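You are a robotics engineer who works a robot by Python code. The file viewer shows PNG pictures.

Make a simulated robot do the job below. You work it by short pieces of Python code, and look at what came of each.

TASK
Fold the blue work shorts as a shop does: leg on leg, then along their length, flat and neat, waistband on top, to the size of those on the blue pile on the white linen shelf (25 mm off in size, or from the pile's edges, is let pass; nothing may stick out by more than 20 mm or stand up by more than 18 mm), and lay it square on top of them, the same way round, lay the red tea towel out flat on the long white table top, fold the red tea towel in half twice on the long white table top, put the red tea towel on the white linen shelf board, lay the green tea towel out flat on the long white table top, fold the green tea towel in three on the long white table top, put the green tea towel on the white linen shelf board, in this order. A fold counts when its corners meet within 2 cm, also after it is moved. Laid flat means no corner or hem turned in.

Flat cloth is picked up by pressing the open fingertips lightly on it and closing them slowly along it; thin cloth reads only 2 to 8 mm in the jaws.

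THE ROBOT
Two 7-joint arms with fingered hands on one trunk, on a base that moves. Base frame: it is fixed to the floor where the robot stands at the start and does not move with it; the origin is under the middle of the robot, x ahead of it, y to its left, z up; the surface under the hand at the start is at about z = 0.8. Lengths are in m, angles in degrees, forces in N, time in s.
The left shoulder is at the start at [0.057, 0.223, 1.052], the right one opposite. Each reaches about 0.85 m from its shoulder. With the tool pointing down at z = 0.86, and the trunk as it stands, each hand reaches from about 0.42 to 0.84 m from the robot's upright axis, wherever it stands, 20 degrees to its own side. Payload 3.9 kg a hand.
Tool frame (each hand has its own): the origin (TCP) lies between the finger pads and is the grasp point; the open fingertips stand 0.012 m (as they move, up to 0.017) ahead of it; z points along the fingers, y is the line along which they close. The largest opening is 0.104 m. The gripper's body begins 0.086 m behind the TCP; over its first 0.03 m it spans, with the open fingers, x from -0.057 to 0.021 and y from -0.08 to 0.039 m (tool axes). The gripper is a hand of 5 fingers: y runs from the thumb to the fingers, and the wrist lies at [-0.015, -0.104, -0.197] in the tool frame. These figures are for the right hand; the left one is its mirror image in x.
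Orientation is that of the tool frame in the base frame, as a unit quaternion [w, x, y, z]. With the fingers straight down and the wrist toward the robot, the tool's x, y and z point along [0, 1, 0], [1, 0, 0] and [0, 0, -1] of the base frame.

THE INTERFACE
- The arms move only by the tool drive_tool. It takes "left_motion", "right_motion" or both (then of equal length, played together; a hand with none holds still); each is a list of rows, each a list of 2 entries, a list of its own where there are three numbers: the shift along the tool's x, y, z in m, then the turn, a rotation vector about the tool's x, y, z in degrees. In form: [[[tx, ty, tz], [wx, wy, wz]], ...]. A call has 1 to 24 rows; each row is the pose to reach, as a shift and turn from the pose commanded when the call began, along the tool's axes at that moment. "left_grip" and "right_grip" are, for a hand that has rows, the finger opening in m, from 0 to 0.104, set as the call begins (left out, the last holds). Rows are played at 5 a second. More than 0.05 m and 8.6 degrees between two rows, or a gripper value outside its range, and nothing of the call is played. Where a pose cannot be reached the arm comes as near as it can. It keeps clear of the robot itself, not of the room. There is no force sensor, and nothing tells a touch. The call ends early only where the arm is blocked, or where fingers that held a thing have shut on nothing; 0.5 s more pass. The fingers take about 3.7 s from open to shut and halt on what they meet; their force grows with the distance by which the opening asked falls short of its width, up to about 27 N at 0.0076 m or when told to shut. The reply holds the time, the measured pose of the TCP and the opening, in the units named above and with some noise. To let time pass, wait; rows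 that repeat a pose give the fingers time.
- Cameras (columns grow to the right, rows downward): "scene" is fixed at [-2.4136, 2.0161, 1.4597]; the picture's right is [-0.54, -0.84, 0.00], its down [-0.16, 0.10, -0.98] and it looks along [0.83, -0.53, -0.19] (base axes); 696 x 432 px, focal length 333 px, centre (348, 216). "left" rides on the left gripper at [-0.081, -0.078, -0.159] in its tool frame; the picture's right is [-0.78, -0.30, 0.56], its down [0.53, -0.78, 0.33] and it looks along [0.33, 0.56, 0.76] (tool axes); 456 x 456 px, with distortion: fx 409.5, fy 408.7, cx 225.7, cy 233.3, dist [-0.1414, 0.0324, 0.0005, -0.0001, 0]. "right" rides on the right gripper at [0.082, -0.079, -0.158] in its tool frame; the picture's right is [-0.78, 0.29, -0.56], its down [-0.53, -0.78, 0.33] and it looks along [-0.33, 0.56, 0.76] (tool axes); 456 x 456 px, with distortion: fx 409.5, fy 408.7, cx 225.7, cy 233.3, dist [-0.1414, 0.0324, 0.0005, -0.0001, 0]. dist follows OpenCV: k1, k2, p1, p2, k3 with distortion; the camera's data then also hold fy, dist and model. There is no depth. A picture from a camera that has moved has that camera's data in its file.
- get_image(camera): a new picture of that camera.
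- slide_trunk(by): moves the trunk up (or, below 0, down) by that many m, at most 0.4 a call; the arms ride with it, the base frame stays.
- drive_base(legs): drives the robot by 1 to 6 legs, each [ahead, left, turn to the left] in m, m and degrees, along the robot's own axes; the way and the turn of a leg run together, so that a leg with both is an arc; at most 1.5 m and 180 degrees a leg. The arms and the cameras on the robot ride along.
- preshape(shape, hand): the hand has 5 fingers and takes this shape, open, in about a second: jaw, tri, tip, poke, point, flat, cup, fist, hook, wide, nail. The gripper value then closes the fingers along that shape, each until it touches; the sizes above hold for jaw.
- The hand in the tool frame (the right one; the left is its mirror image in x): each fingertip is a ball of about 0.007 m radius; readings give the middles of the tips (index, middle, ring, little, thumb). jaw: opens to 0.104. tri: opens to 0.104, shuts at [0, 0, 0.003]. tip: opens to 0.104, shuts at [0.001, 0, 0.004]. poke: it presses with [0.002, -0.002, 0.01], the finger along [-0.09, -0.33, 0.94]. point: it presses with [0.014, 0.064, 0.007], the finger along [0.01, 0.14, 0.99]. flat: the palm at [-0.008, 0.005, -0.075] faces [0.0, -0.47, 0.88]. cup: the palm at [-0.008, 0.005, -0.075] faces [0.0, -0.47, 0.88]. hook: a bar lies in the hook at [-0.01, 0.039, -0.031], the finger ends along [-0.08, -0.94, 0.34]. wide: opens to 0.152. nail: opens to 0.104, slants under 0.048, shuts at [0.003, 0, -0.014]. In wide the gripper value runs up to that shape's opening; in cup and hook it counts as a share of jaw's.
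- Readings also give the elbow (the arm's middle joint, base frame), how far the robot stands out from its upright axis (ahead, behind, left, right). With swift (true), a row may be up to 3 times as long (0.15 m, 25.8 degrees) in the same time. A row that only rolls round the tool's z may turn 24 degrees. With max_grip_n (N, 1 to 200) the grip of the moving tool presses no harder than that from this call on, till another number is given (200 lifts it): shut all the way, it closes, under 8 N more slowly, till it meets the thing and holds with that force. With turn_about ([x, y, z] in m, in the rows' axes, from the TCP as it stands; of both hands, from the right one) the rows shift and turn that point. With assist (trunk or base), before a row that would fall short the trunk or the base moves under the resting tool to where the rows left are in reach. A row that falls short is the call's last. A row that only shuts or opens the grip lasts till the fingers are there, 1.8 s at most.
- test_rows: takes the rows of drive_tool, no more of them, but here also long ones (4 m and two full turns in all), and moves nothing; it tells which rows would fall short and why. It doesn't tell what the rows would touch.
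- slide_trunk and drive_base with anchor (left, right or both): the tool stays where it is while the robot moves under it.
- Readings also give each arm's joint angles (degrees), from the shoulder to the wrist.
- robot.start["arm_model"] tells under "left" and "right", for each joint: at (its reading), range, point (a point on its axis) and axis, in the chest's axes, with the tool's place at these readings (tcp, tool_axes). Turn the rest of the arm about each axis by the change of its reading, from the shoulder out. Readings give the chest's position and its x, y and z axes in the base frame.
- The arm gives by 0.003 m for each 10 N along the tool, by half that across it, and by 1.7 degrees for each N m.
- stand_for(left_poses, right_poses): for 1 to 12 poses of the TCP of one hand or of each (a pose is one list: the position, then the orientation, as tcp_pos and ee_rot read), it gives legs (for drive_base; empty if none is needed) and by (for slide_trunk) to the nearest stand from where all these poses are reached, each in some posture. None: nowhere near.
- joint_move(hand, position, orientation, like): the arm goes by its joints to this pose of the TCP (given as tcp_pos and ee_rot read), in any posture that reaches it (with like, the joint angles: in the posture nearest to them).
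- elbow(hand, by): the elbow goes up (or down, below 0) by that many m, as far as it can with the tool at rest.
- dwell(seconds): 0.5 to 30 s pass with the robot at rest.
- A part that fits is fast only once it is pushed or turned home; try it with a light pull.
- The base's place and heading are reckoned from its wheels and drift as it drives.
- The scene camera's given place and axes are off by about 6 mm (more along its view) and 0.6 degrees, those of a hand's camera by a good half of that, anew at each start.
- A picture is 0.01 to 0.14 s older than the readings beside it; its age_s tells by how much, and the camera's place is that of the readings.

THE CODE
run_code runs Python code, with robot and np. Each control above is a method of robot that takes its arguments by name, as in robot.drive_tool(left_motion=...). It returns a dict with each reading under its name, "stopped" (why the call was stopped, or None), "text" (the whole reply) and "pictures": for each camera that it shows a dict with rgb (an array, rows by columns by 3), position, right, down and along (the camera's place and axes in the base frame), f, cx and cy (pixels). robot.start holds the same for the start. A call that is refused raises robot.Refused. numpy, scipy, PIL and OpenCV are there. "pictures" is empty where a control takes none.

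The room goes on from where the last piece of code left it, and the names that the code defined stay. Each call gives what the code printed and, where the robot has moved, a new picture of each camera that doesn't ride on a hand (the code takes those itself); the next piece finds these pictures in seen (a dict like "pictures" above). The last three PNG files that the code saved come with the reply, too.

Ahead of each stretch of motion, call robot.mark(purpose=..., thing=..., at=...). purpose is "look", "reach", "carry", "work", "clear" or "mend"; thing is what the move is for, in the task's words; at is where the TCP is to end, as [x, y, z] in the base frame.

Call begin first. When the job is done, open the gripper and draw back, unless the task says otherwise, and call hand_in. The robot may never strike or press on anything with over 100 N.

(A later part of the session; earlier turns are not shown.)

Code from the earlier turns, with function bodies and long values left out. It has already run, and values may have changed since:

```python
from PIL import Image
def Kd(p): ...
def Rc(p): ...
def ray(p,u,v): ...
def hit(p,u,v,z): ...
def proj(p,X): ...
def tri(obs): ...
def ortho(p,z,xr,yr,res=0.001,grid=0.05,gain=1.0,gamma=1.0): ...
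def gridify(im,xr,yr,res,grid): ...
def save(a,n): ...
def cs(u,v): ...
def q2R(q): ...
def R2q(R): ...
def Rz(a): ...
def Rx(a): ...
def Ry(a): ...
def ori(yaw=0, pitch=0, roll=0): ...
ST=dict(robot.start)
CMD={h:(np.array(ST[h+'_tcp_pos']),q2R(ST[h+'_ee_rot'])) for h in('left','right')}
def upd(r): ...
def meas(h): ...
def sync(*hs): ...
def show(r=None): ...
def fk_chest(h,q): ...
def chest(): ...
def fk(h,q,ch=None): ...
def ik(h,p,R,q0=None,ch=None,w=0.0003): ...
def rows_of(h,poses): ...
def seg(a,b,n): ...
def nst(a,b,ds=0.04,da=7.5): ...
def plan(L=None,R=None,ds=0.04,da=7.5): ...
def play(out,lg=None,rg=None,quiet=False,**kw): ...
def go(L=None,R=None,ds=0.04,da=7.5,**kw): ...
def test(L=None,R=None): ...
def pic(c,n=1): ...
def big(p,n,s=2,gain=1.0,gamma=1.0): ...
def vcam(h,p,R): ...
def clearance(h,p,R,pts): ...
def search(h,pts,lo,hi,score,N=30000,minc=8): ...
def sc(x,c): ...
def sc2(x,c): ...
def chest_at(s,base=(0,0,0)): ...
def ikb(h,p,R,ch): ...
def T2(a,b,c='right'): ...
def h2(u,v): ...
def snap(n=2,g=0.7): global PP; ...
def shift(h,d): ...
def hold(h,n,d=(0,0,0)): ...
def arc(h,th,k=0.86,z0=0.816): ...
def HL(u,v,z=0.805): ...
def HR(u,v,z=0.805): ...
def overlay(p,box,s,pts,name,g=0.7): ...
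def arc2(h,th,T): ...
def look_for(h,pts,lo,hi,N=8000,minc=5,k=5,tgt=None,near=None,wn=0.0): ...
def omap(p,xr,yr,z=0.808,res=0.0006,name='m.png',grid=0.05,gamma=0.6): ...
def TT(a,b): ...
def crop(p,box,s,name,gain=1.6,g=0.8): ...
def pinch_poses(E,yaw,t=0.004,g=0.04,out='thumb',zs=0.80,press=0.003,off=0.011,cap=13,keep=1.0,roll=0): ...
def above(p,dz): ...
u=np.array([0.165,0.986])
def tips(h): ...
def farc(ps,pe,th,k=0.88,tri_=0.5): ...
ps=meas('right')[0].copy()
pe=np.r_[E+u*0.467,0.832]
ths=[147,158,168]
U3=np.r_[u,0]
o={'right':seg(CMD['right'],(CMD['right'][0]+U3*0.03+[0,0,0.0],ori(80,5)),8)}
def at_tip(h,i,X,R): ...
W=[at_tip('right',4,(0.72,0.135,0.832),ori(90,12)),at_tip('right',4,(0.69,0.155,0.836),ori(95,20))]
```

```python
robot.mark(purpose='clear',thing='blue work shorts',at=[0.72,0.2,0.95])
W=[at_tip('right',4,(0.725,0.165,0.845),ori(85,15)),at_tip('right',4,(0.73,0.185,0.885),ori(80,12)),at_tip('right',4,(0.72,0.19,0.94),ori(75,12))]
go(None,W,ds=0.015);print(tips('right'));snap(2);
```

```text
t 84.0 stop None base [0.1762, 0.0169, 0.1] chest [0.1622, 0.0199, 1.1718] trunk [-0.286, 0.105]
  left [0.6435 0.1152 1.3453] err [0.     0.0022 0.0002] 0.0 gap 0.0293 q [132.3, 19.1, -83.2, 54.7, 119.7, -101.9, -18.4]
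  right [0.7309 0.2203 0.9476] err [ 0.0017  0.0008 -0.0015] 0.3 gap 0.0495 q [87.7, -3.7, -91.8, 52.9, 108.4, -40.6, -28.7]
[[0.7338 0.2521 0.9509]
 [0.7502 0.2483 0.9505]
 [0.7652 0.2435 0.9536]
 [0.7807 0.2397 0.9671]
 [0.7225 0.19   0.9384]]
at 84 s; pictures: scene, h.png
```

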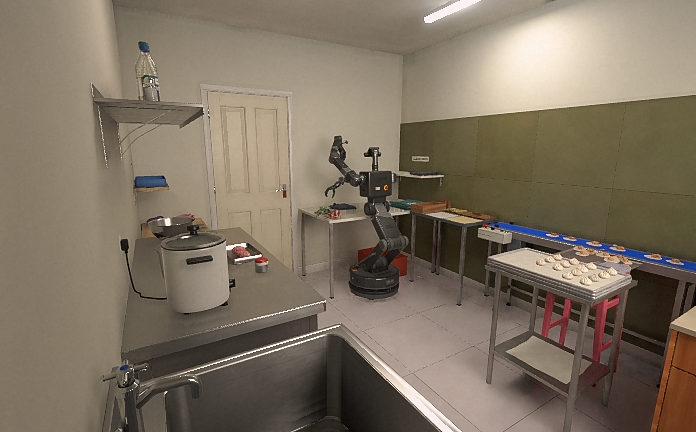

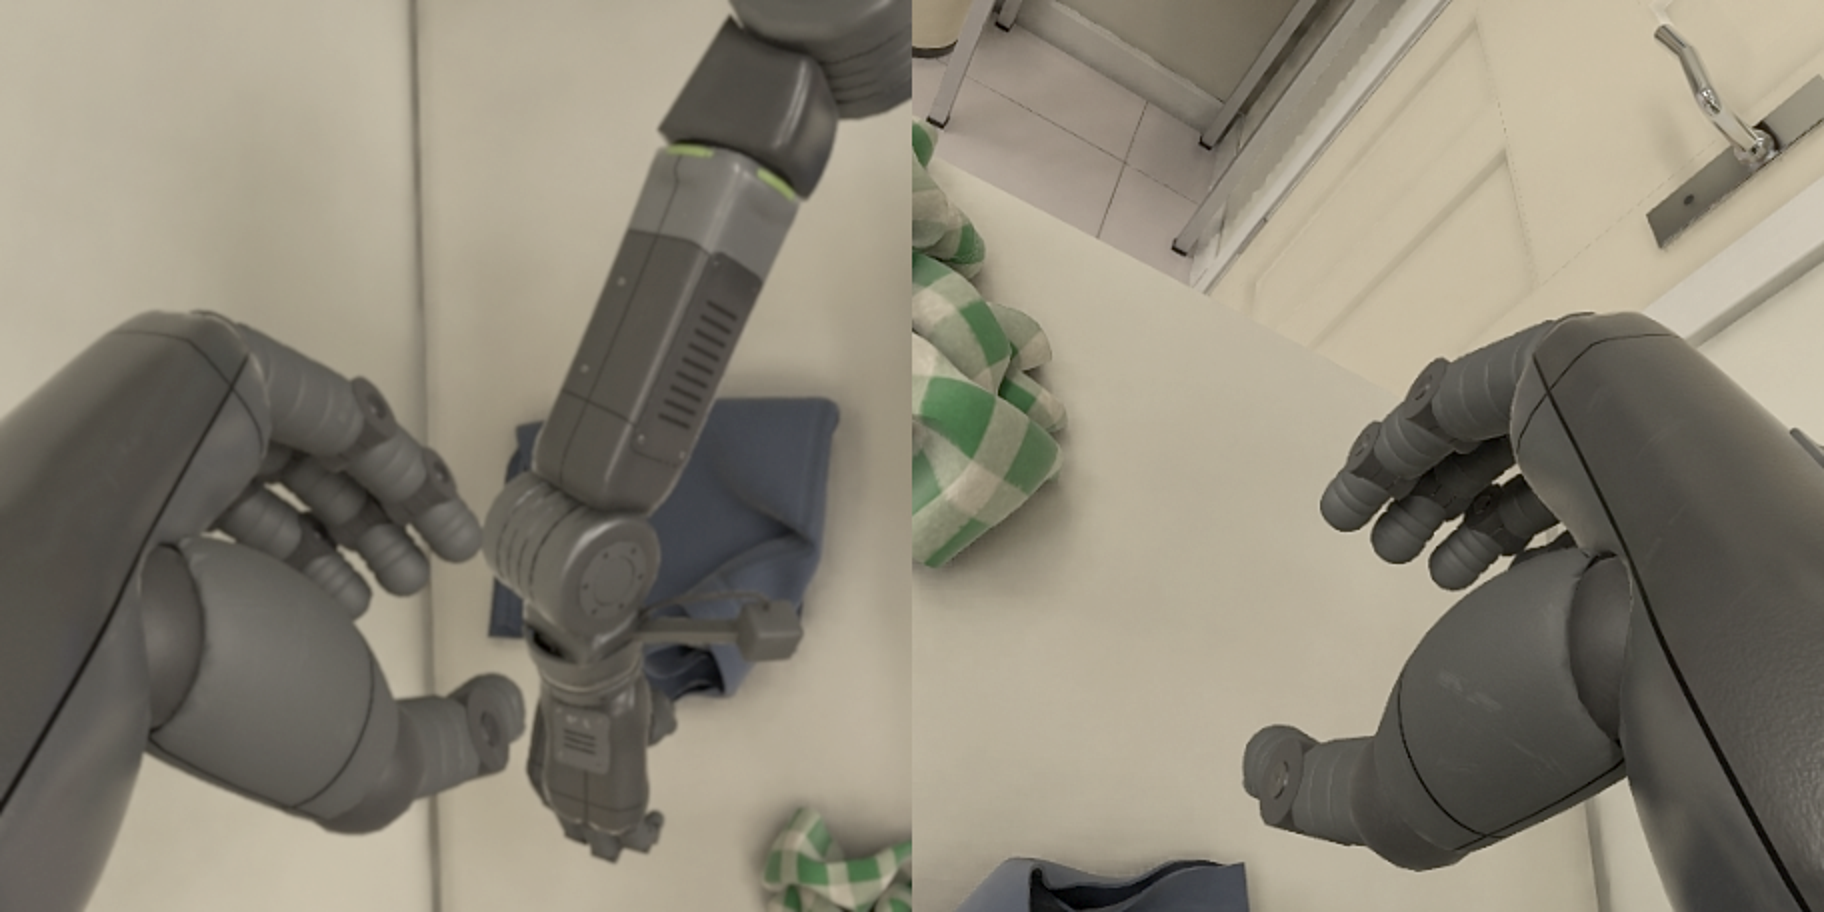

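```python
W=[(np.array([0.70,0.1,1.0]),ori(65,5)),(np.array([0.72,-0.10,1.0]),ori(50,-8))]
r=test(None,W)
go(None,W,ds=0.045);snap(4);omap(PP['left'],(0.48,1.02),(-0.3,0.3),z=0.815)
crop(PP['right'],(0,0,330,456),3,'r.png',1.8,0.7)
```

```text
every row is in reach
right fingertips at the last pose, as now bent (base frame): [[0.736, -0.072, 0.991], [0.749, -0.083, 0.991], [0.762, -0.093, 0.994], [0.777, -0.099, 1.006], [0.699, -0.125, 1.001]]
t 86.6 stop None base [0.1762, 0.0169, 0.1] chest [0.1622, 0.0183, 1.1716] trunk [-0.286, 0.105]
  left [0.6436 0.1133 1.3454] err [0.0001 0.0003 0.0003] 0.0 gap 0.0293 q [132.3, 19.1, -83.2, 54.6, 119.7, -101.9, -18.5]
  right [ 0.7204 -0.0997  0.999 ] err [ 0.0004  0.0003 -0.001 ] 0.3 gap 0.0495 q [108.8, 35.6, -107.7, 87.3, 104.3, -53.9, -1.7]
at 87 s; pictures: scene, h.png, m.png, r.png
```

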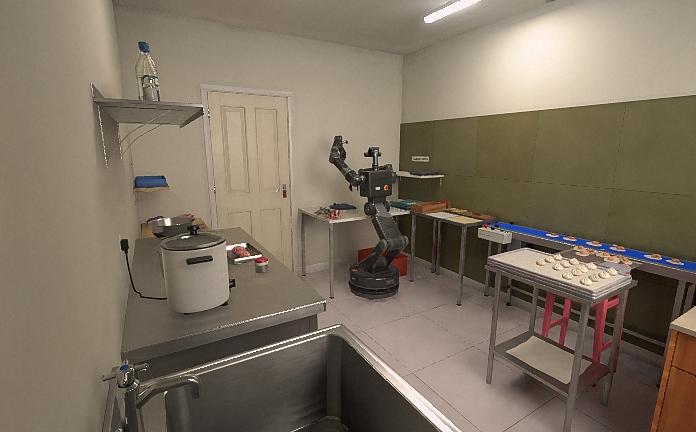

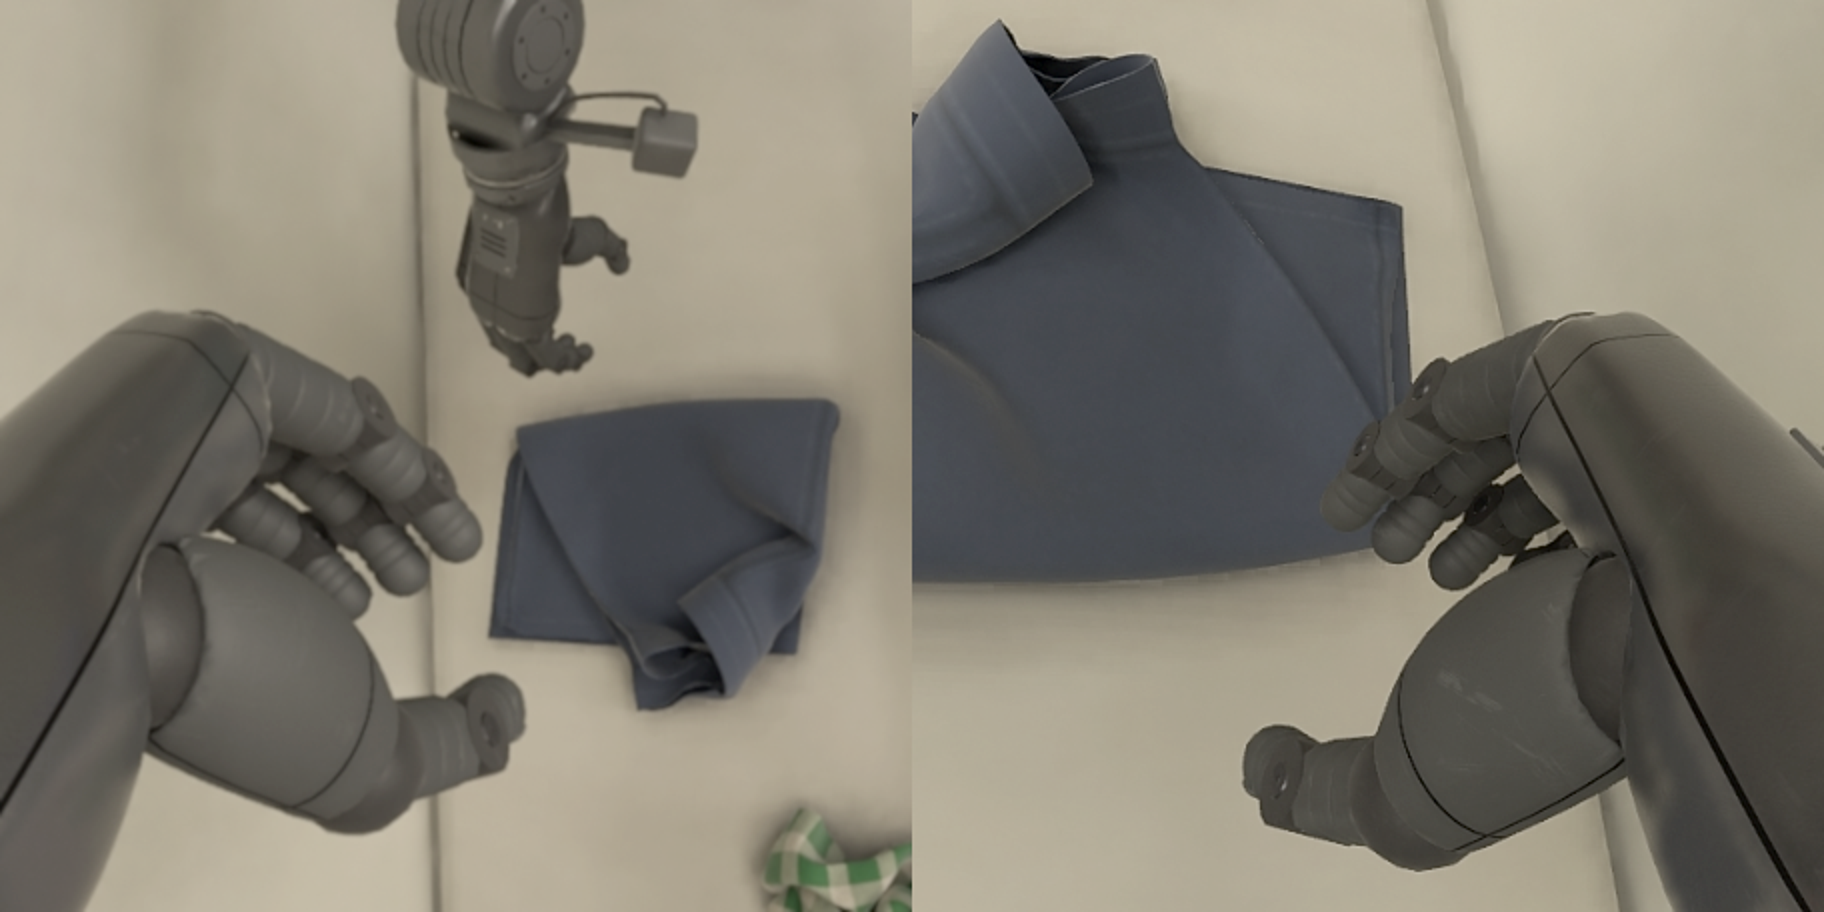

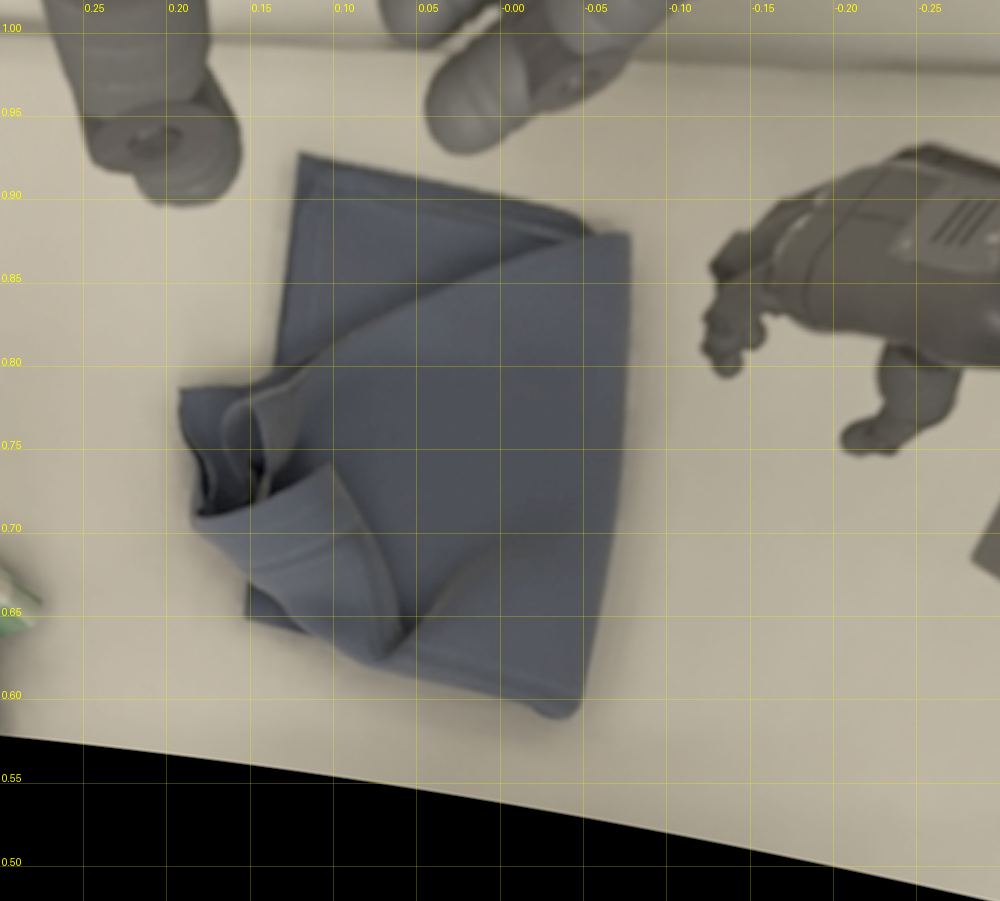

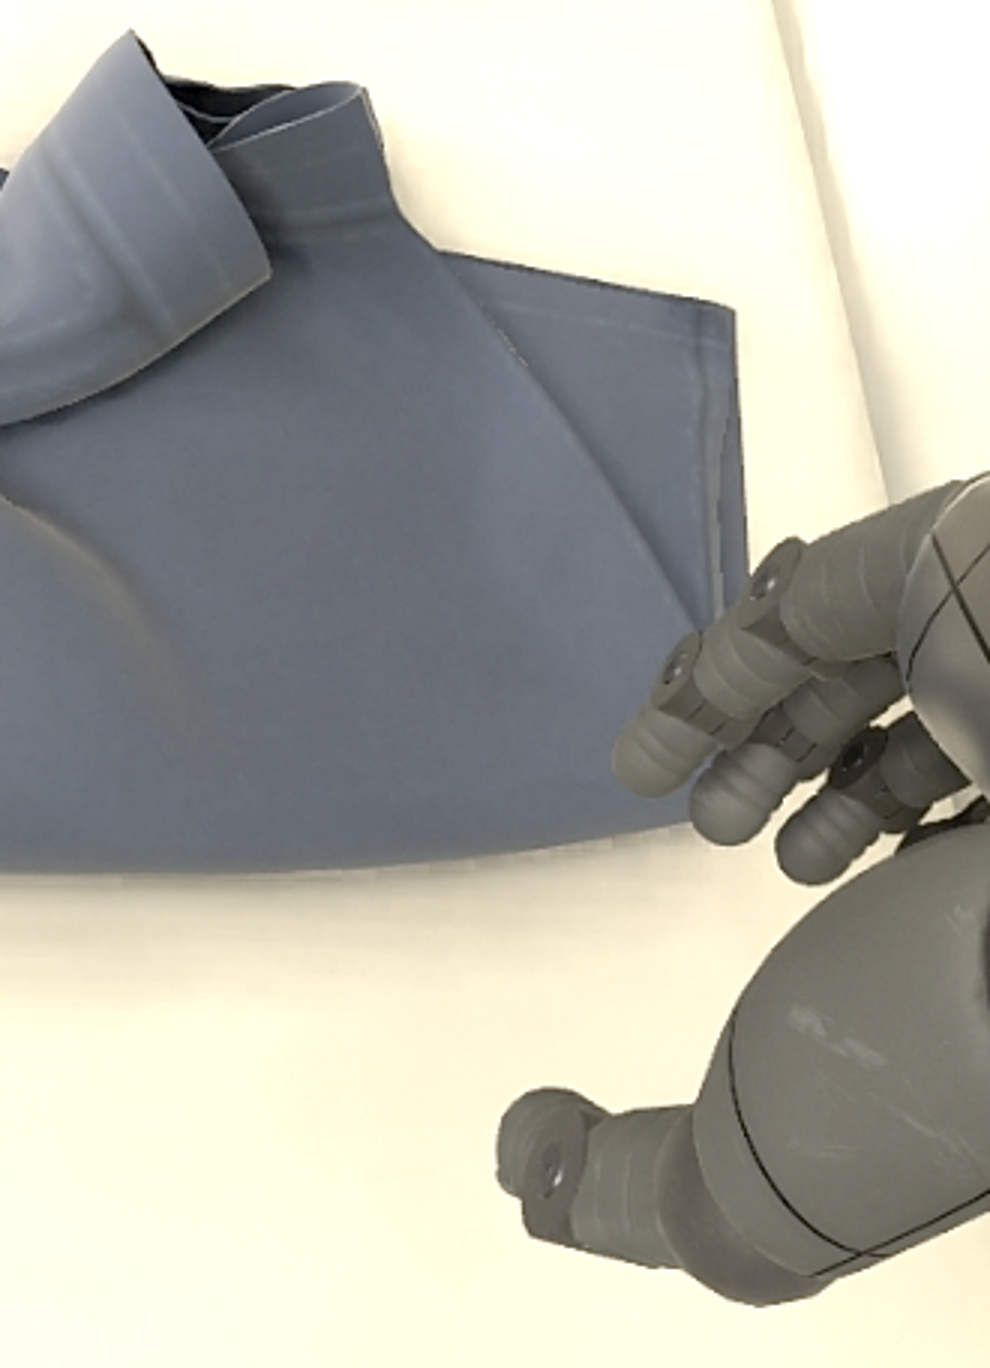

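```python
print('flap tip',TT((679,600),(1093,182)))
print('apex',TT((727,697),(1001,19)))
print('upper outer',TT((644,668),(1157,57)))
print('flap seam pt',TT((715,575),(1030,228)))
print('hem outer',TT((489,636),(1403,206)))
crop(PP['left'],(235,185,430,365),6,'l.png',2.0,0.7)
```

```text
flap tip (array([0.729 , 0.1026, 0.8409]), [0.0037, 0.0037])
apex (array([0.6969, 0.1819, 0.8454]), [0.0042, 0.0042])
upper outer (array([0.7581, 0.1547, 0.865 ]), [0.0024, 0.0024])
flap seam pt (array([0.7002, 0.0847, 0.8307]), [0.0028, 0.0028])
hem outer (array([0.9306, 0.1213, 0.803 ]), [0.0037, 0.0037])
at 87 s; pictures: l.png
```

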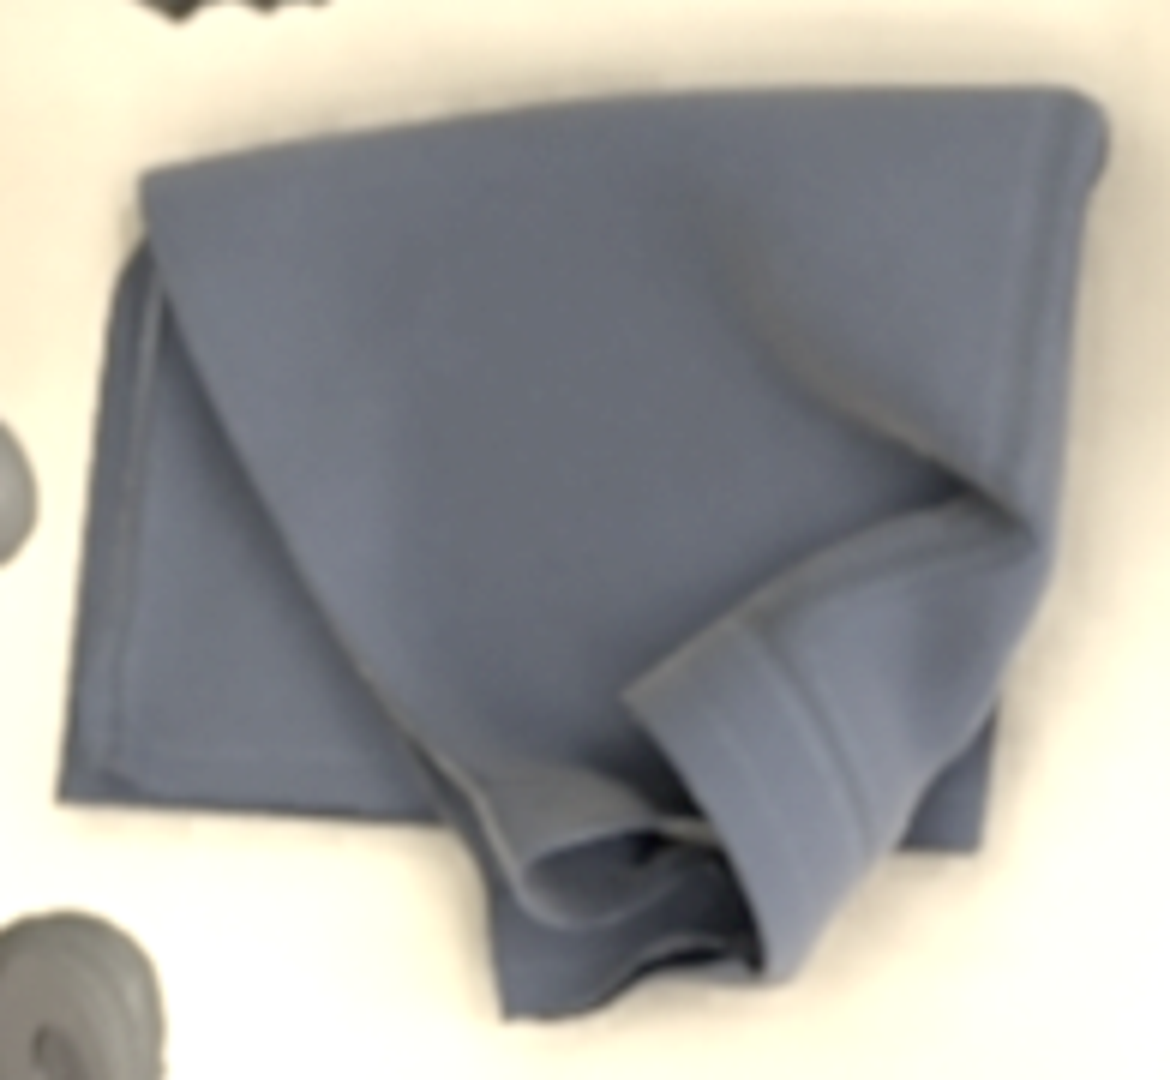

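```python
sync()
robot.mark(purpose='mend',thing='blue work shorts: turn out the folded-over waistband corner',at=[0.706,0.108,0.84])
yaw=-60;hd=np.array([np.cos(np.radians(yaw)),np.sin(np.radians(yaw)),0])
Ef=np.array([0.711,0.092,0.0]);R0=ori(yaw,-18)
fc=Ef+hd*0.014+[0,0,0.829]
pA=(fc-R0@np.array([0,0.0315,0.004]),R0);print(pA[0])
W=[(pA[0]+[-0.01,0.01,0.15],ori(yaw,-15)),above(pA,0.04)]
r=test(W)
go(W,None,ds=0.045,lg=0.048);print(tips('left'));snap(3);
```

```text
[0.70363889 0.10474981 0.84253826]
every row is in reach
left fingertips at the last pose, as now bent (base frame): [[0.708, 0.085, 0.872], [0.723, 0.093, 0.872], [0.738, 0.099, 0.875], [0.754, 0.103, 0.887], [0.693, 0.123, 0.886]]
t 89.8 stop None base [0.1762, 0.0169, 0.1] chest [0.1626, 0.0184, 1.172] trunk [-0.286, 0.105]
  left [0.7043 0.1045 0.8813] err [ 0.0007 -0.0002 -0.0012] 0.1 gap 0.048 q [91.7, 26.5, -101.4, 79.7, 94.0, -59.5, -7.8]
  right [ 0.7213 -0.0994  0.9988] err [ 0.0009  0.0003 -0.0002] 0.6 gap 0.0495 q [108.9, 35.5, -107.8, 87.2, 104.1, -53.8, -1.1]
[[0.713  0.0765 0.8677]
 [0.7281 0.0857 0.8681]
 [0.7432 0.0922 0.8717]
 [0.7588 0.0958 0.883 ]
 [0.6892 0.132  0.8883]]
at 90 s; pictures: scene, h.png
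```

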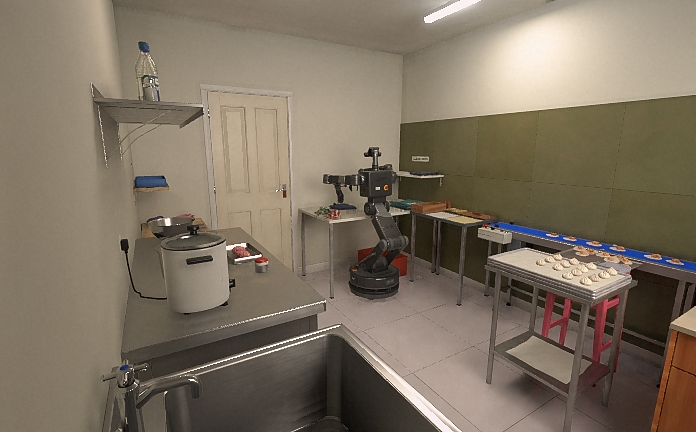

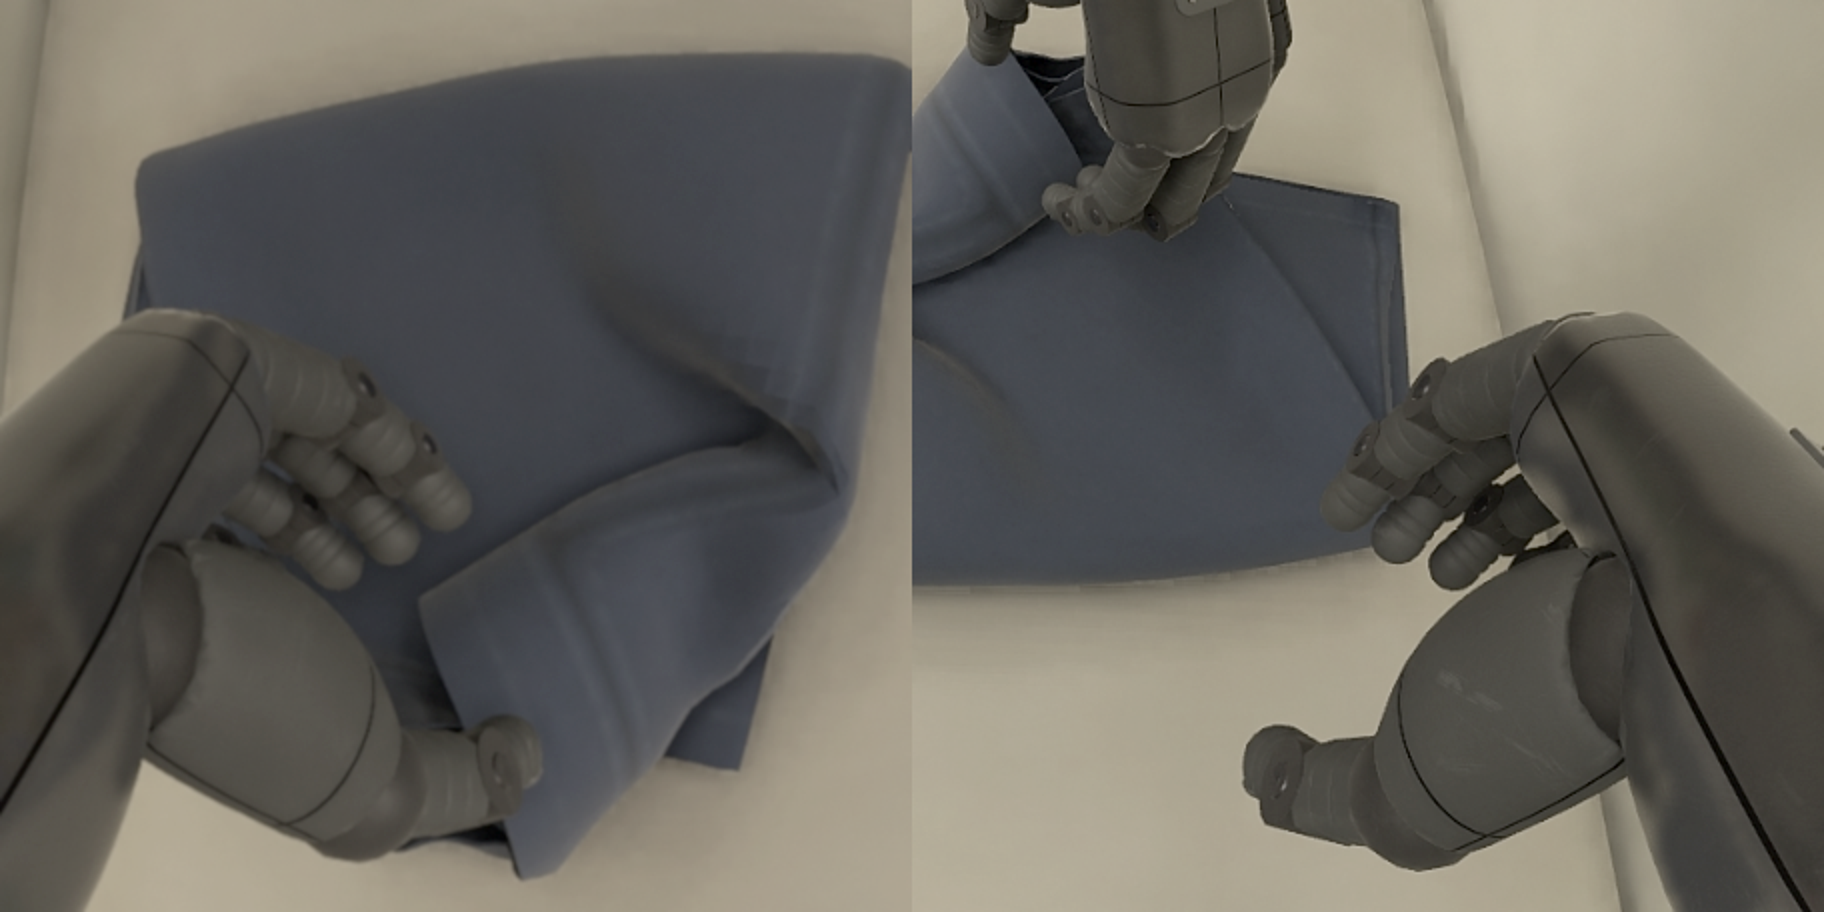

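```python
go([shift('left',(-0.002,0,-0.045))],None,ds=0.015);print(tips('left'))
o={'left':seg(CMD['left'],(CMD['left'][0]-hd*0.008+[0,0,-0.006],ori(yaw,-22)),8)}
play(o,lg=0.0,max_grip_n=15);print(tips('left'));snap(2);
```

```text
t 91.2 stop None base [0.1762, 0.0169, 0.1] chest [0.1625, 0.0184, 1.1719] trunk [-0.286, 0.105]
  left [0.7023 0.1039 0.8369] err [ 0.0007 -0.0008 -0.0006] 0.1 gap 0.048 q [87.9, 25.4, -103.7, 77.8, 92.0, -55.1, -8.3]
  right [ 0.7211 -0.0993  0.999 ] err [0.0007 0.0004 0.    ] 0.6 gap 0.0495 q [108.9, 35.5, -107.8, 87.3, 104.1, -53.8, -1.0]
[[0.711  0.0759 0.8233]
 [0.7261 0.0851 0.8237]
 [0.7412 0.0916 0.8273]
 [0.7568 0.0952 0.8386]
 [0.6872 0.1314 0.8439]]
t 93.3 stop None base [0.1762, 0.0169, 0.1] chest [0.1622, 0.0182, 1.1719] trunk [-0.286, 0.105]
  left [0.6988 0.11   0.8322] err [ 0.0012 -0.0017  0.0007] 0.3 gap 0.0 q [88.0, 24.0, -104.5, 76.1, 92.1, -58.1, -8.3]
  right [ 0.7209 -0.0995  0.999 ] err [0.0005 0.0002 0.    ] 0.6 gap 0.0495 q [108.9, 35.5, -107.8, 87.2, 104.1, -53.8, -1.1]
[[0.6946 0.1041 0.8253]
 [0.7098 0.1125 0.8264]
 [0.7245 0.1217 0.8303]
 [0.7403 0.1235 0.8406]
 [0.6926 0.123  0.8332]]
at 94 s; pictures: scene, h.png
```

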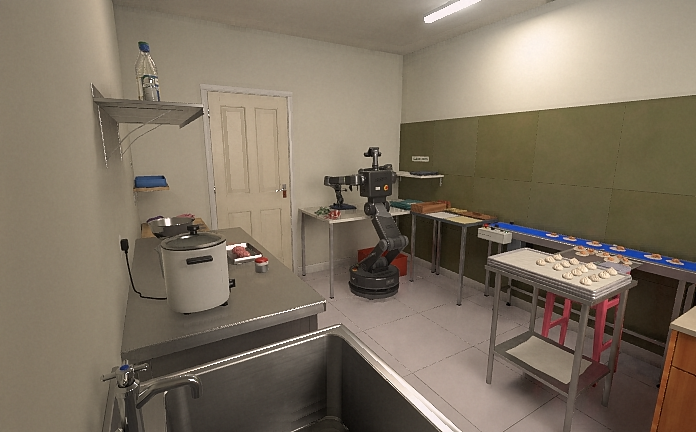

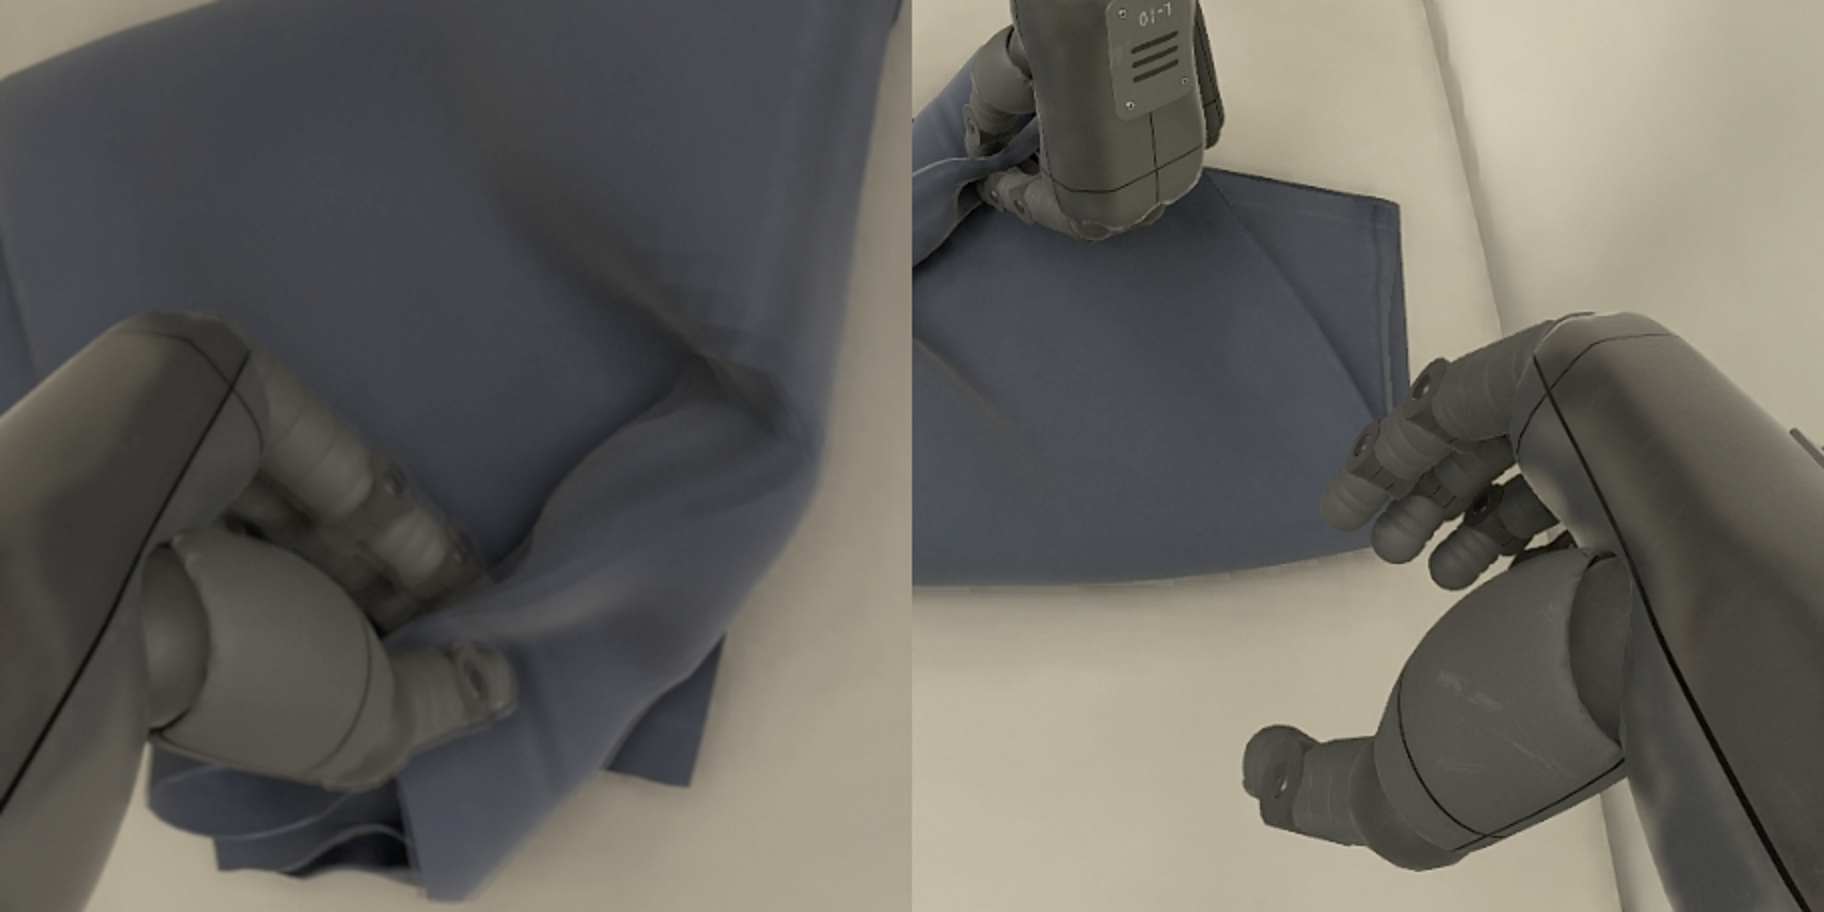

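```python
W=[(np.array([0.696,0.116,0.857]),ori(-55,-15)),(np.array([0.683,0.137,0.878]),ori(-42,0)),(np.array([0.664,0.165,0.874]),ori(-25,15)),(np.array([0.652,0.184,0.85]),ori(-12,25))]
r=test(W)
go(W,None,ds=0.013,da=6);snap(2);
```

```text
every row is in reach
left fingertips at the last pose, as now bent (base frame): [[0.657, 0.178, 0.848], [0.66, 0.194, 0.848], [0.659, 0.21, 0.849], [0.657, 0.226, 0.861], [0.643, 0.187, 0.84]]
t 97.1 stop None base [0.1762, 0.0169, 0.1] chest [0.1617, 0.0191, 1.171] trunk [-0.286, 0.105]
  left [0.6529 0.1837 0.8488] err [ 0.0009 -0.0003 -0.0012] 0.2 gap 0.0 q [59.2, 56.7, -90.3, 123.1, -6.0, -55.8, 87.1]
  right [ 0.7209 -0.0985  0.9996] err [0.0005 0.0012 0.0006] 0.5 gap 0.0495 q [108.9, 35.4, -107.7, 87.1, 104.3, -54.0, -1.1]
at 97 s; pictures: scene, h.png
```

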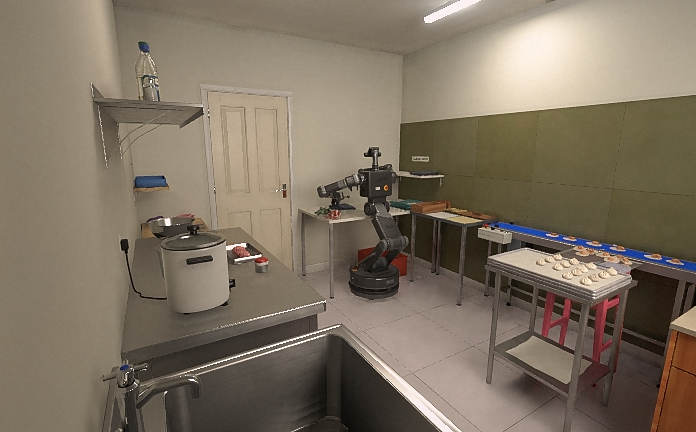

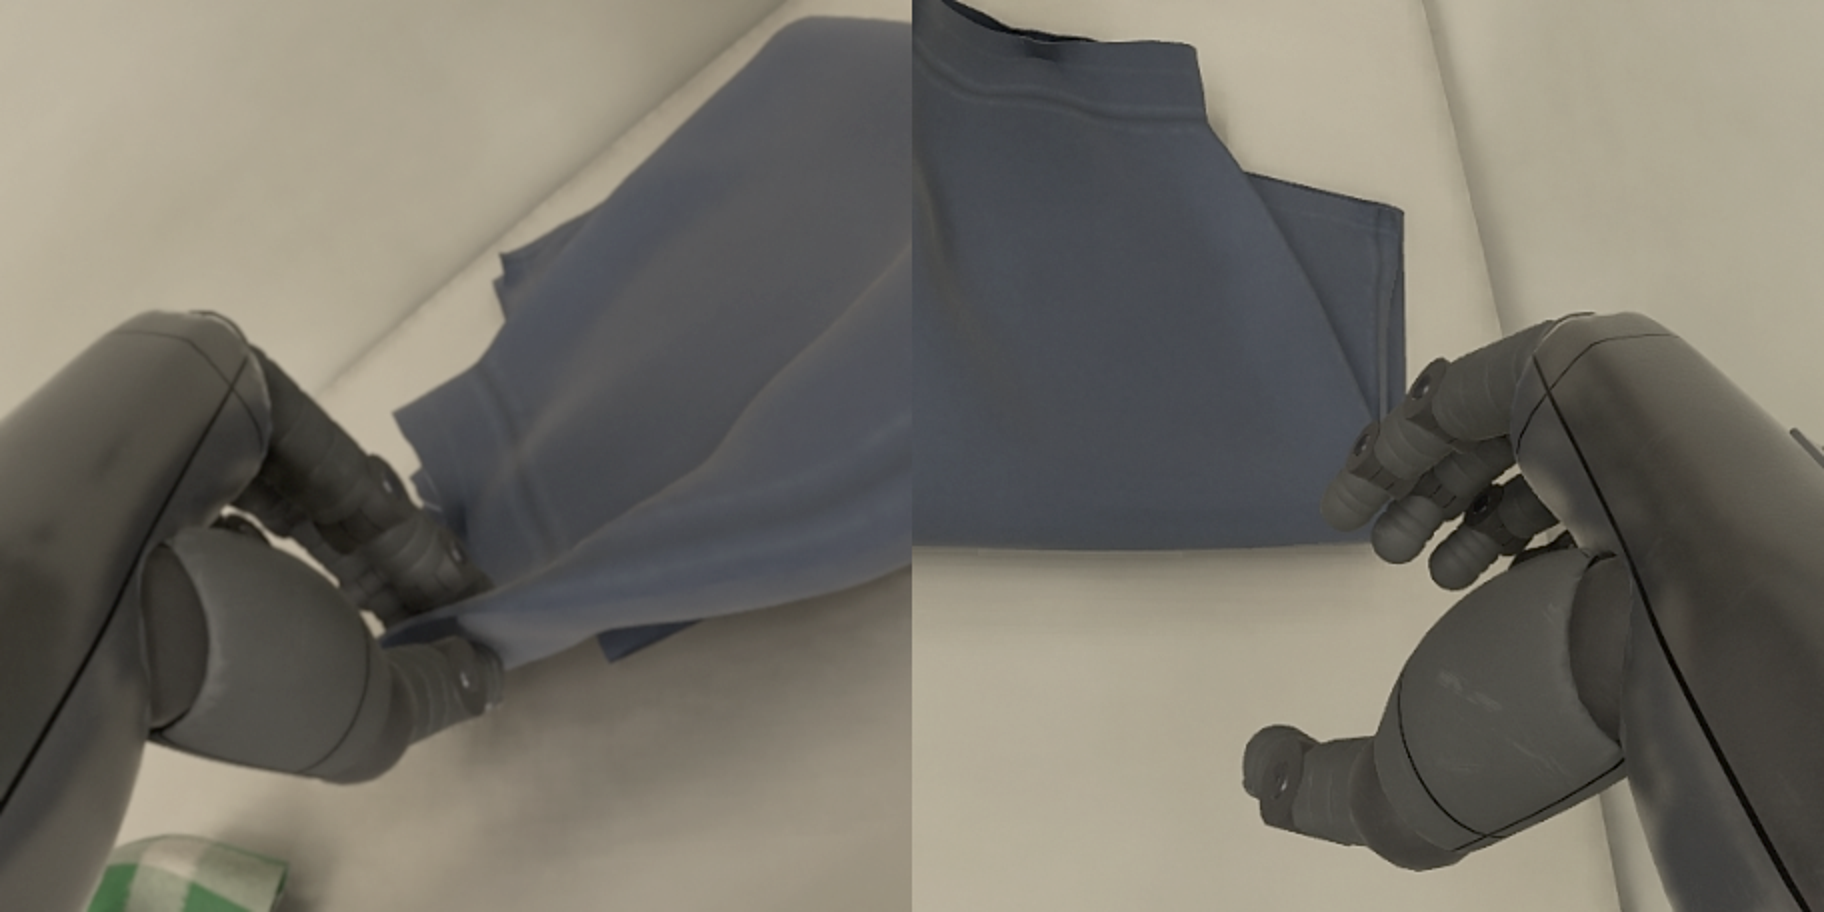

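```python
print('hem inner',HL(610,662,0.805),'hem outer',HL(494,279,0.803),HR(1404,210,0.803),'wb outer',TT((392,412),(1196,46)))
print('fold',HR(912,545,0.81),HR(1100,549,0.81),HR(1370,541,0.81))
omap(PP['right'],(0.55,1.0),(-0.15,0.3),z=0.815,res=0.0005)
```

```text
hem inner [0.6548 0.1665 0.805 ] hem outer [0.9425 0.1167 0.803 ] [0.9287 0.1189 0.803 ] wb outer (array([0.7906, 0.1842, 0.843 ]), [0.0007, 0.0007])
fold [ 0.637  -0.0406  0.81  ] [ 0.7114 -0.0548  0.81  ] [ 0.8475 -0.0745  0.81  ]
at 97 s; pictures: m.png
```

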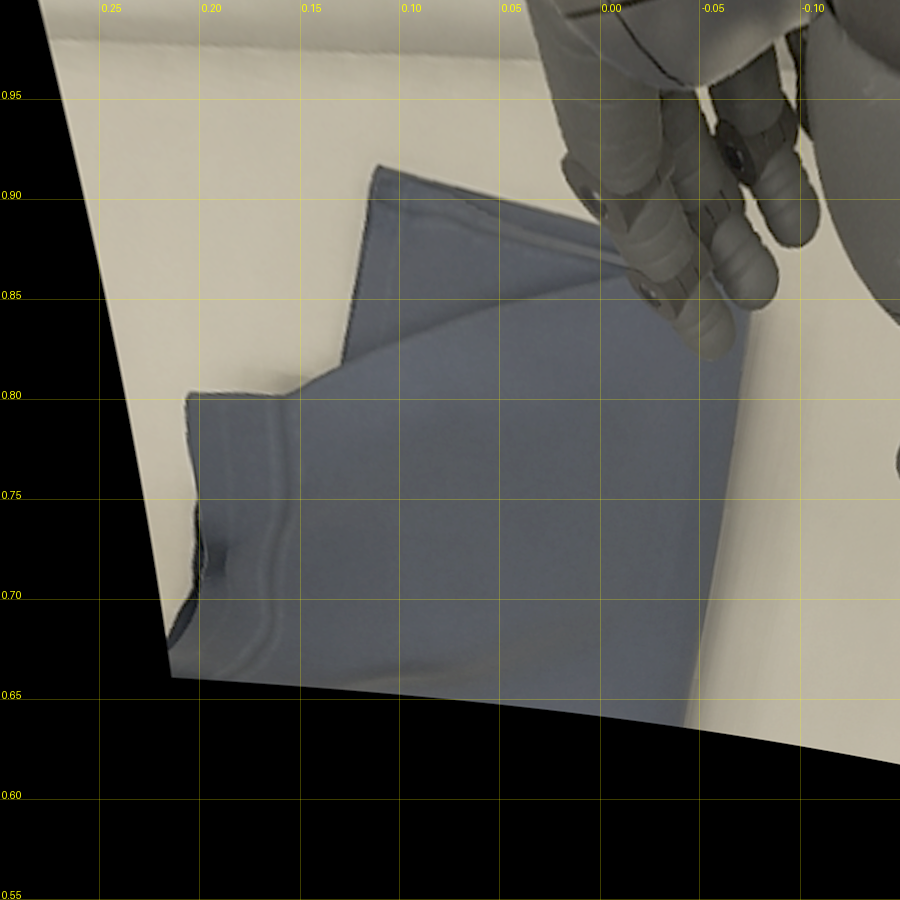

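```python
go([(np.array([0.654,0.197,0.828]),ori(-9,36))],None,ds=0.008,da=4)
snap(2);Image.open('h.png').save('h0.png')
robot.mark(purpose='clear',thing='blue work shorts',at=[0.58,0.21,0.9])
o={'left':hold('left',3,(-0.002,0,0.002))};c=o['left'][-1]
o['left']+=seg(c,(c[0]+[-0.05,0.008,0.006],ori(-9,36)),5)
play(o,lg=0.03);snap(2);
```

```text
t 98.8 stop None base [0.1762, 0.0169, 0.1] chest [0.1615, 0.0192, 1.171] trunk [-0.286, 0.105]
  left [0.6548 0.1967 0.8272] err [ 0.0008 -0.0003 -0.0008] 0.3 gap 0.0 q [47.6, 56.2, -88.5, 118.9, -31.8, -56.9, 100.8]
  right [ 0.7208 -0.0983  0.9993] err [0.0004 0.0014 0.0003] 0.5 gap 0.0495 q [108.9, 35.4, -107.7, 87.0, 104.3, -54.0, -1.2]
t 102.0 stop None base [0.1762, 0.0169, 0.1] chest [0.1611, 0.0194, 1.1716] trunk [-0.286, 0.105]
  left [0.6026 0.2042 0.8349] err [ 0.0006 -0.0008 -0.0011] 0.3 gap 0.031 q [44.0, 61.4, -90.8, 127.7, -36.8, -61.9, 101.7]
  right [ 0.7208 -0.0982  0.9995] err [0.0004 0.0015 0.0005] 0.5 gap 0.0495 q [108.8, 35.3, -107.8, 86.9, 104.3, -53.9, -1.2]
at 102 s; pictures: scene, h0.png, h.png
```

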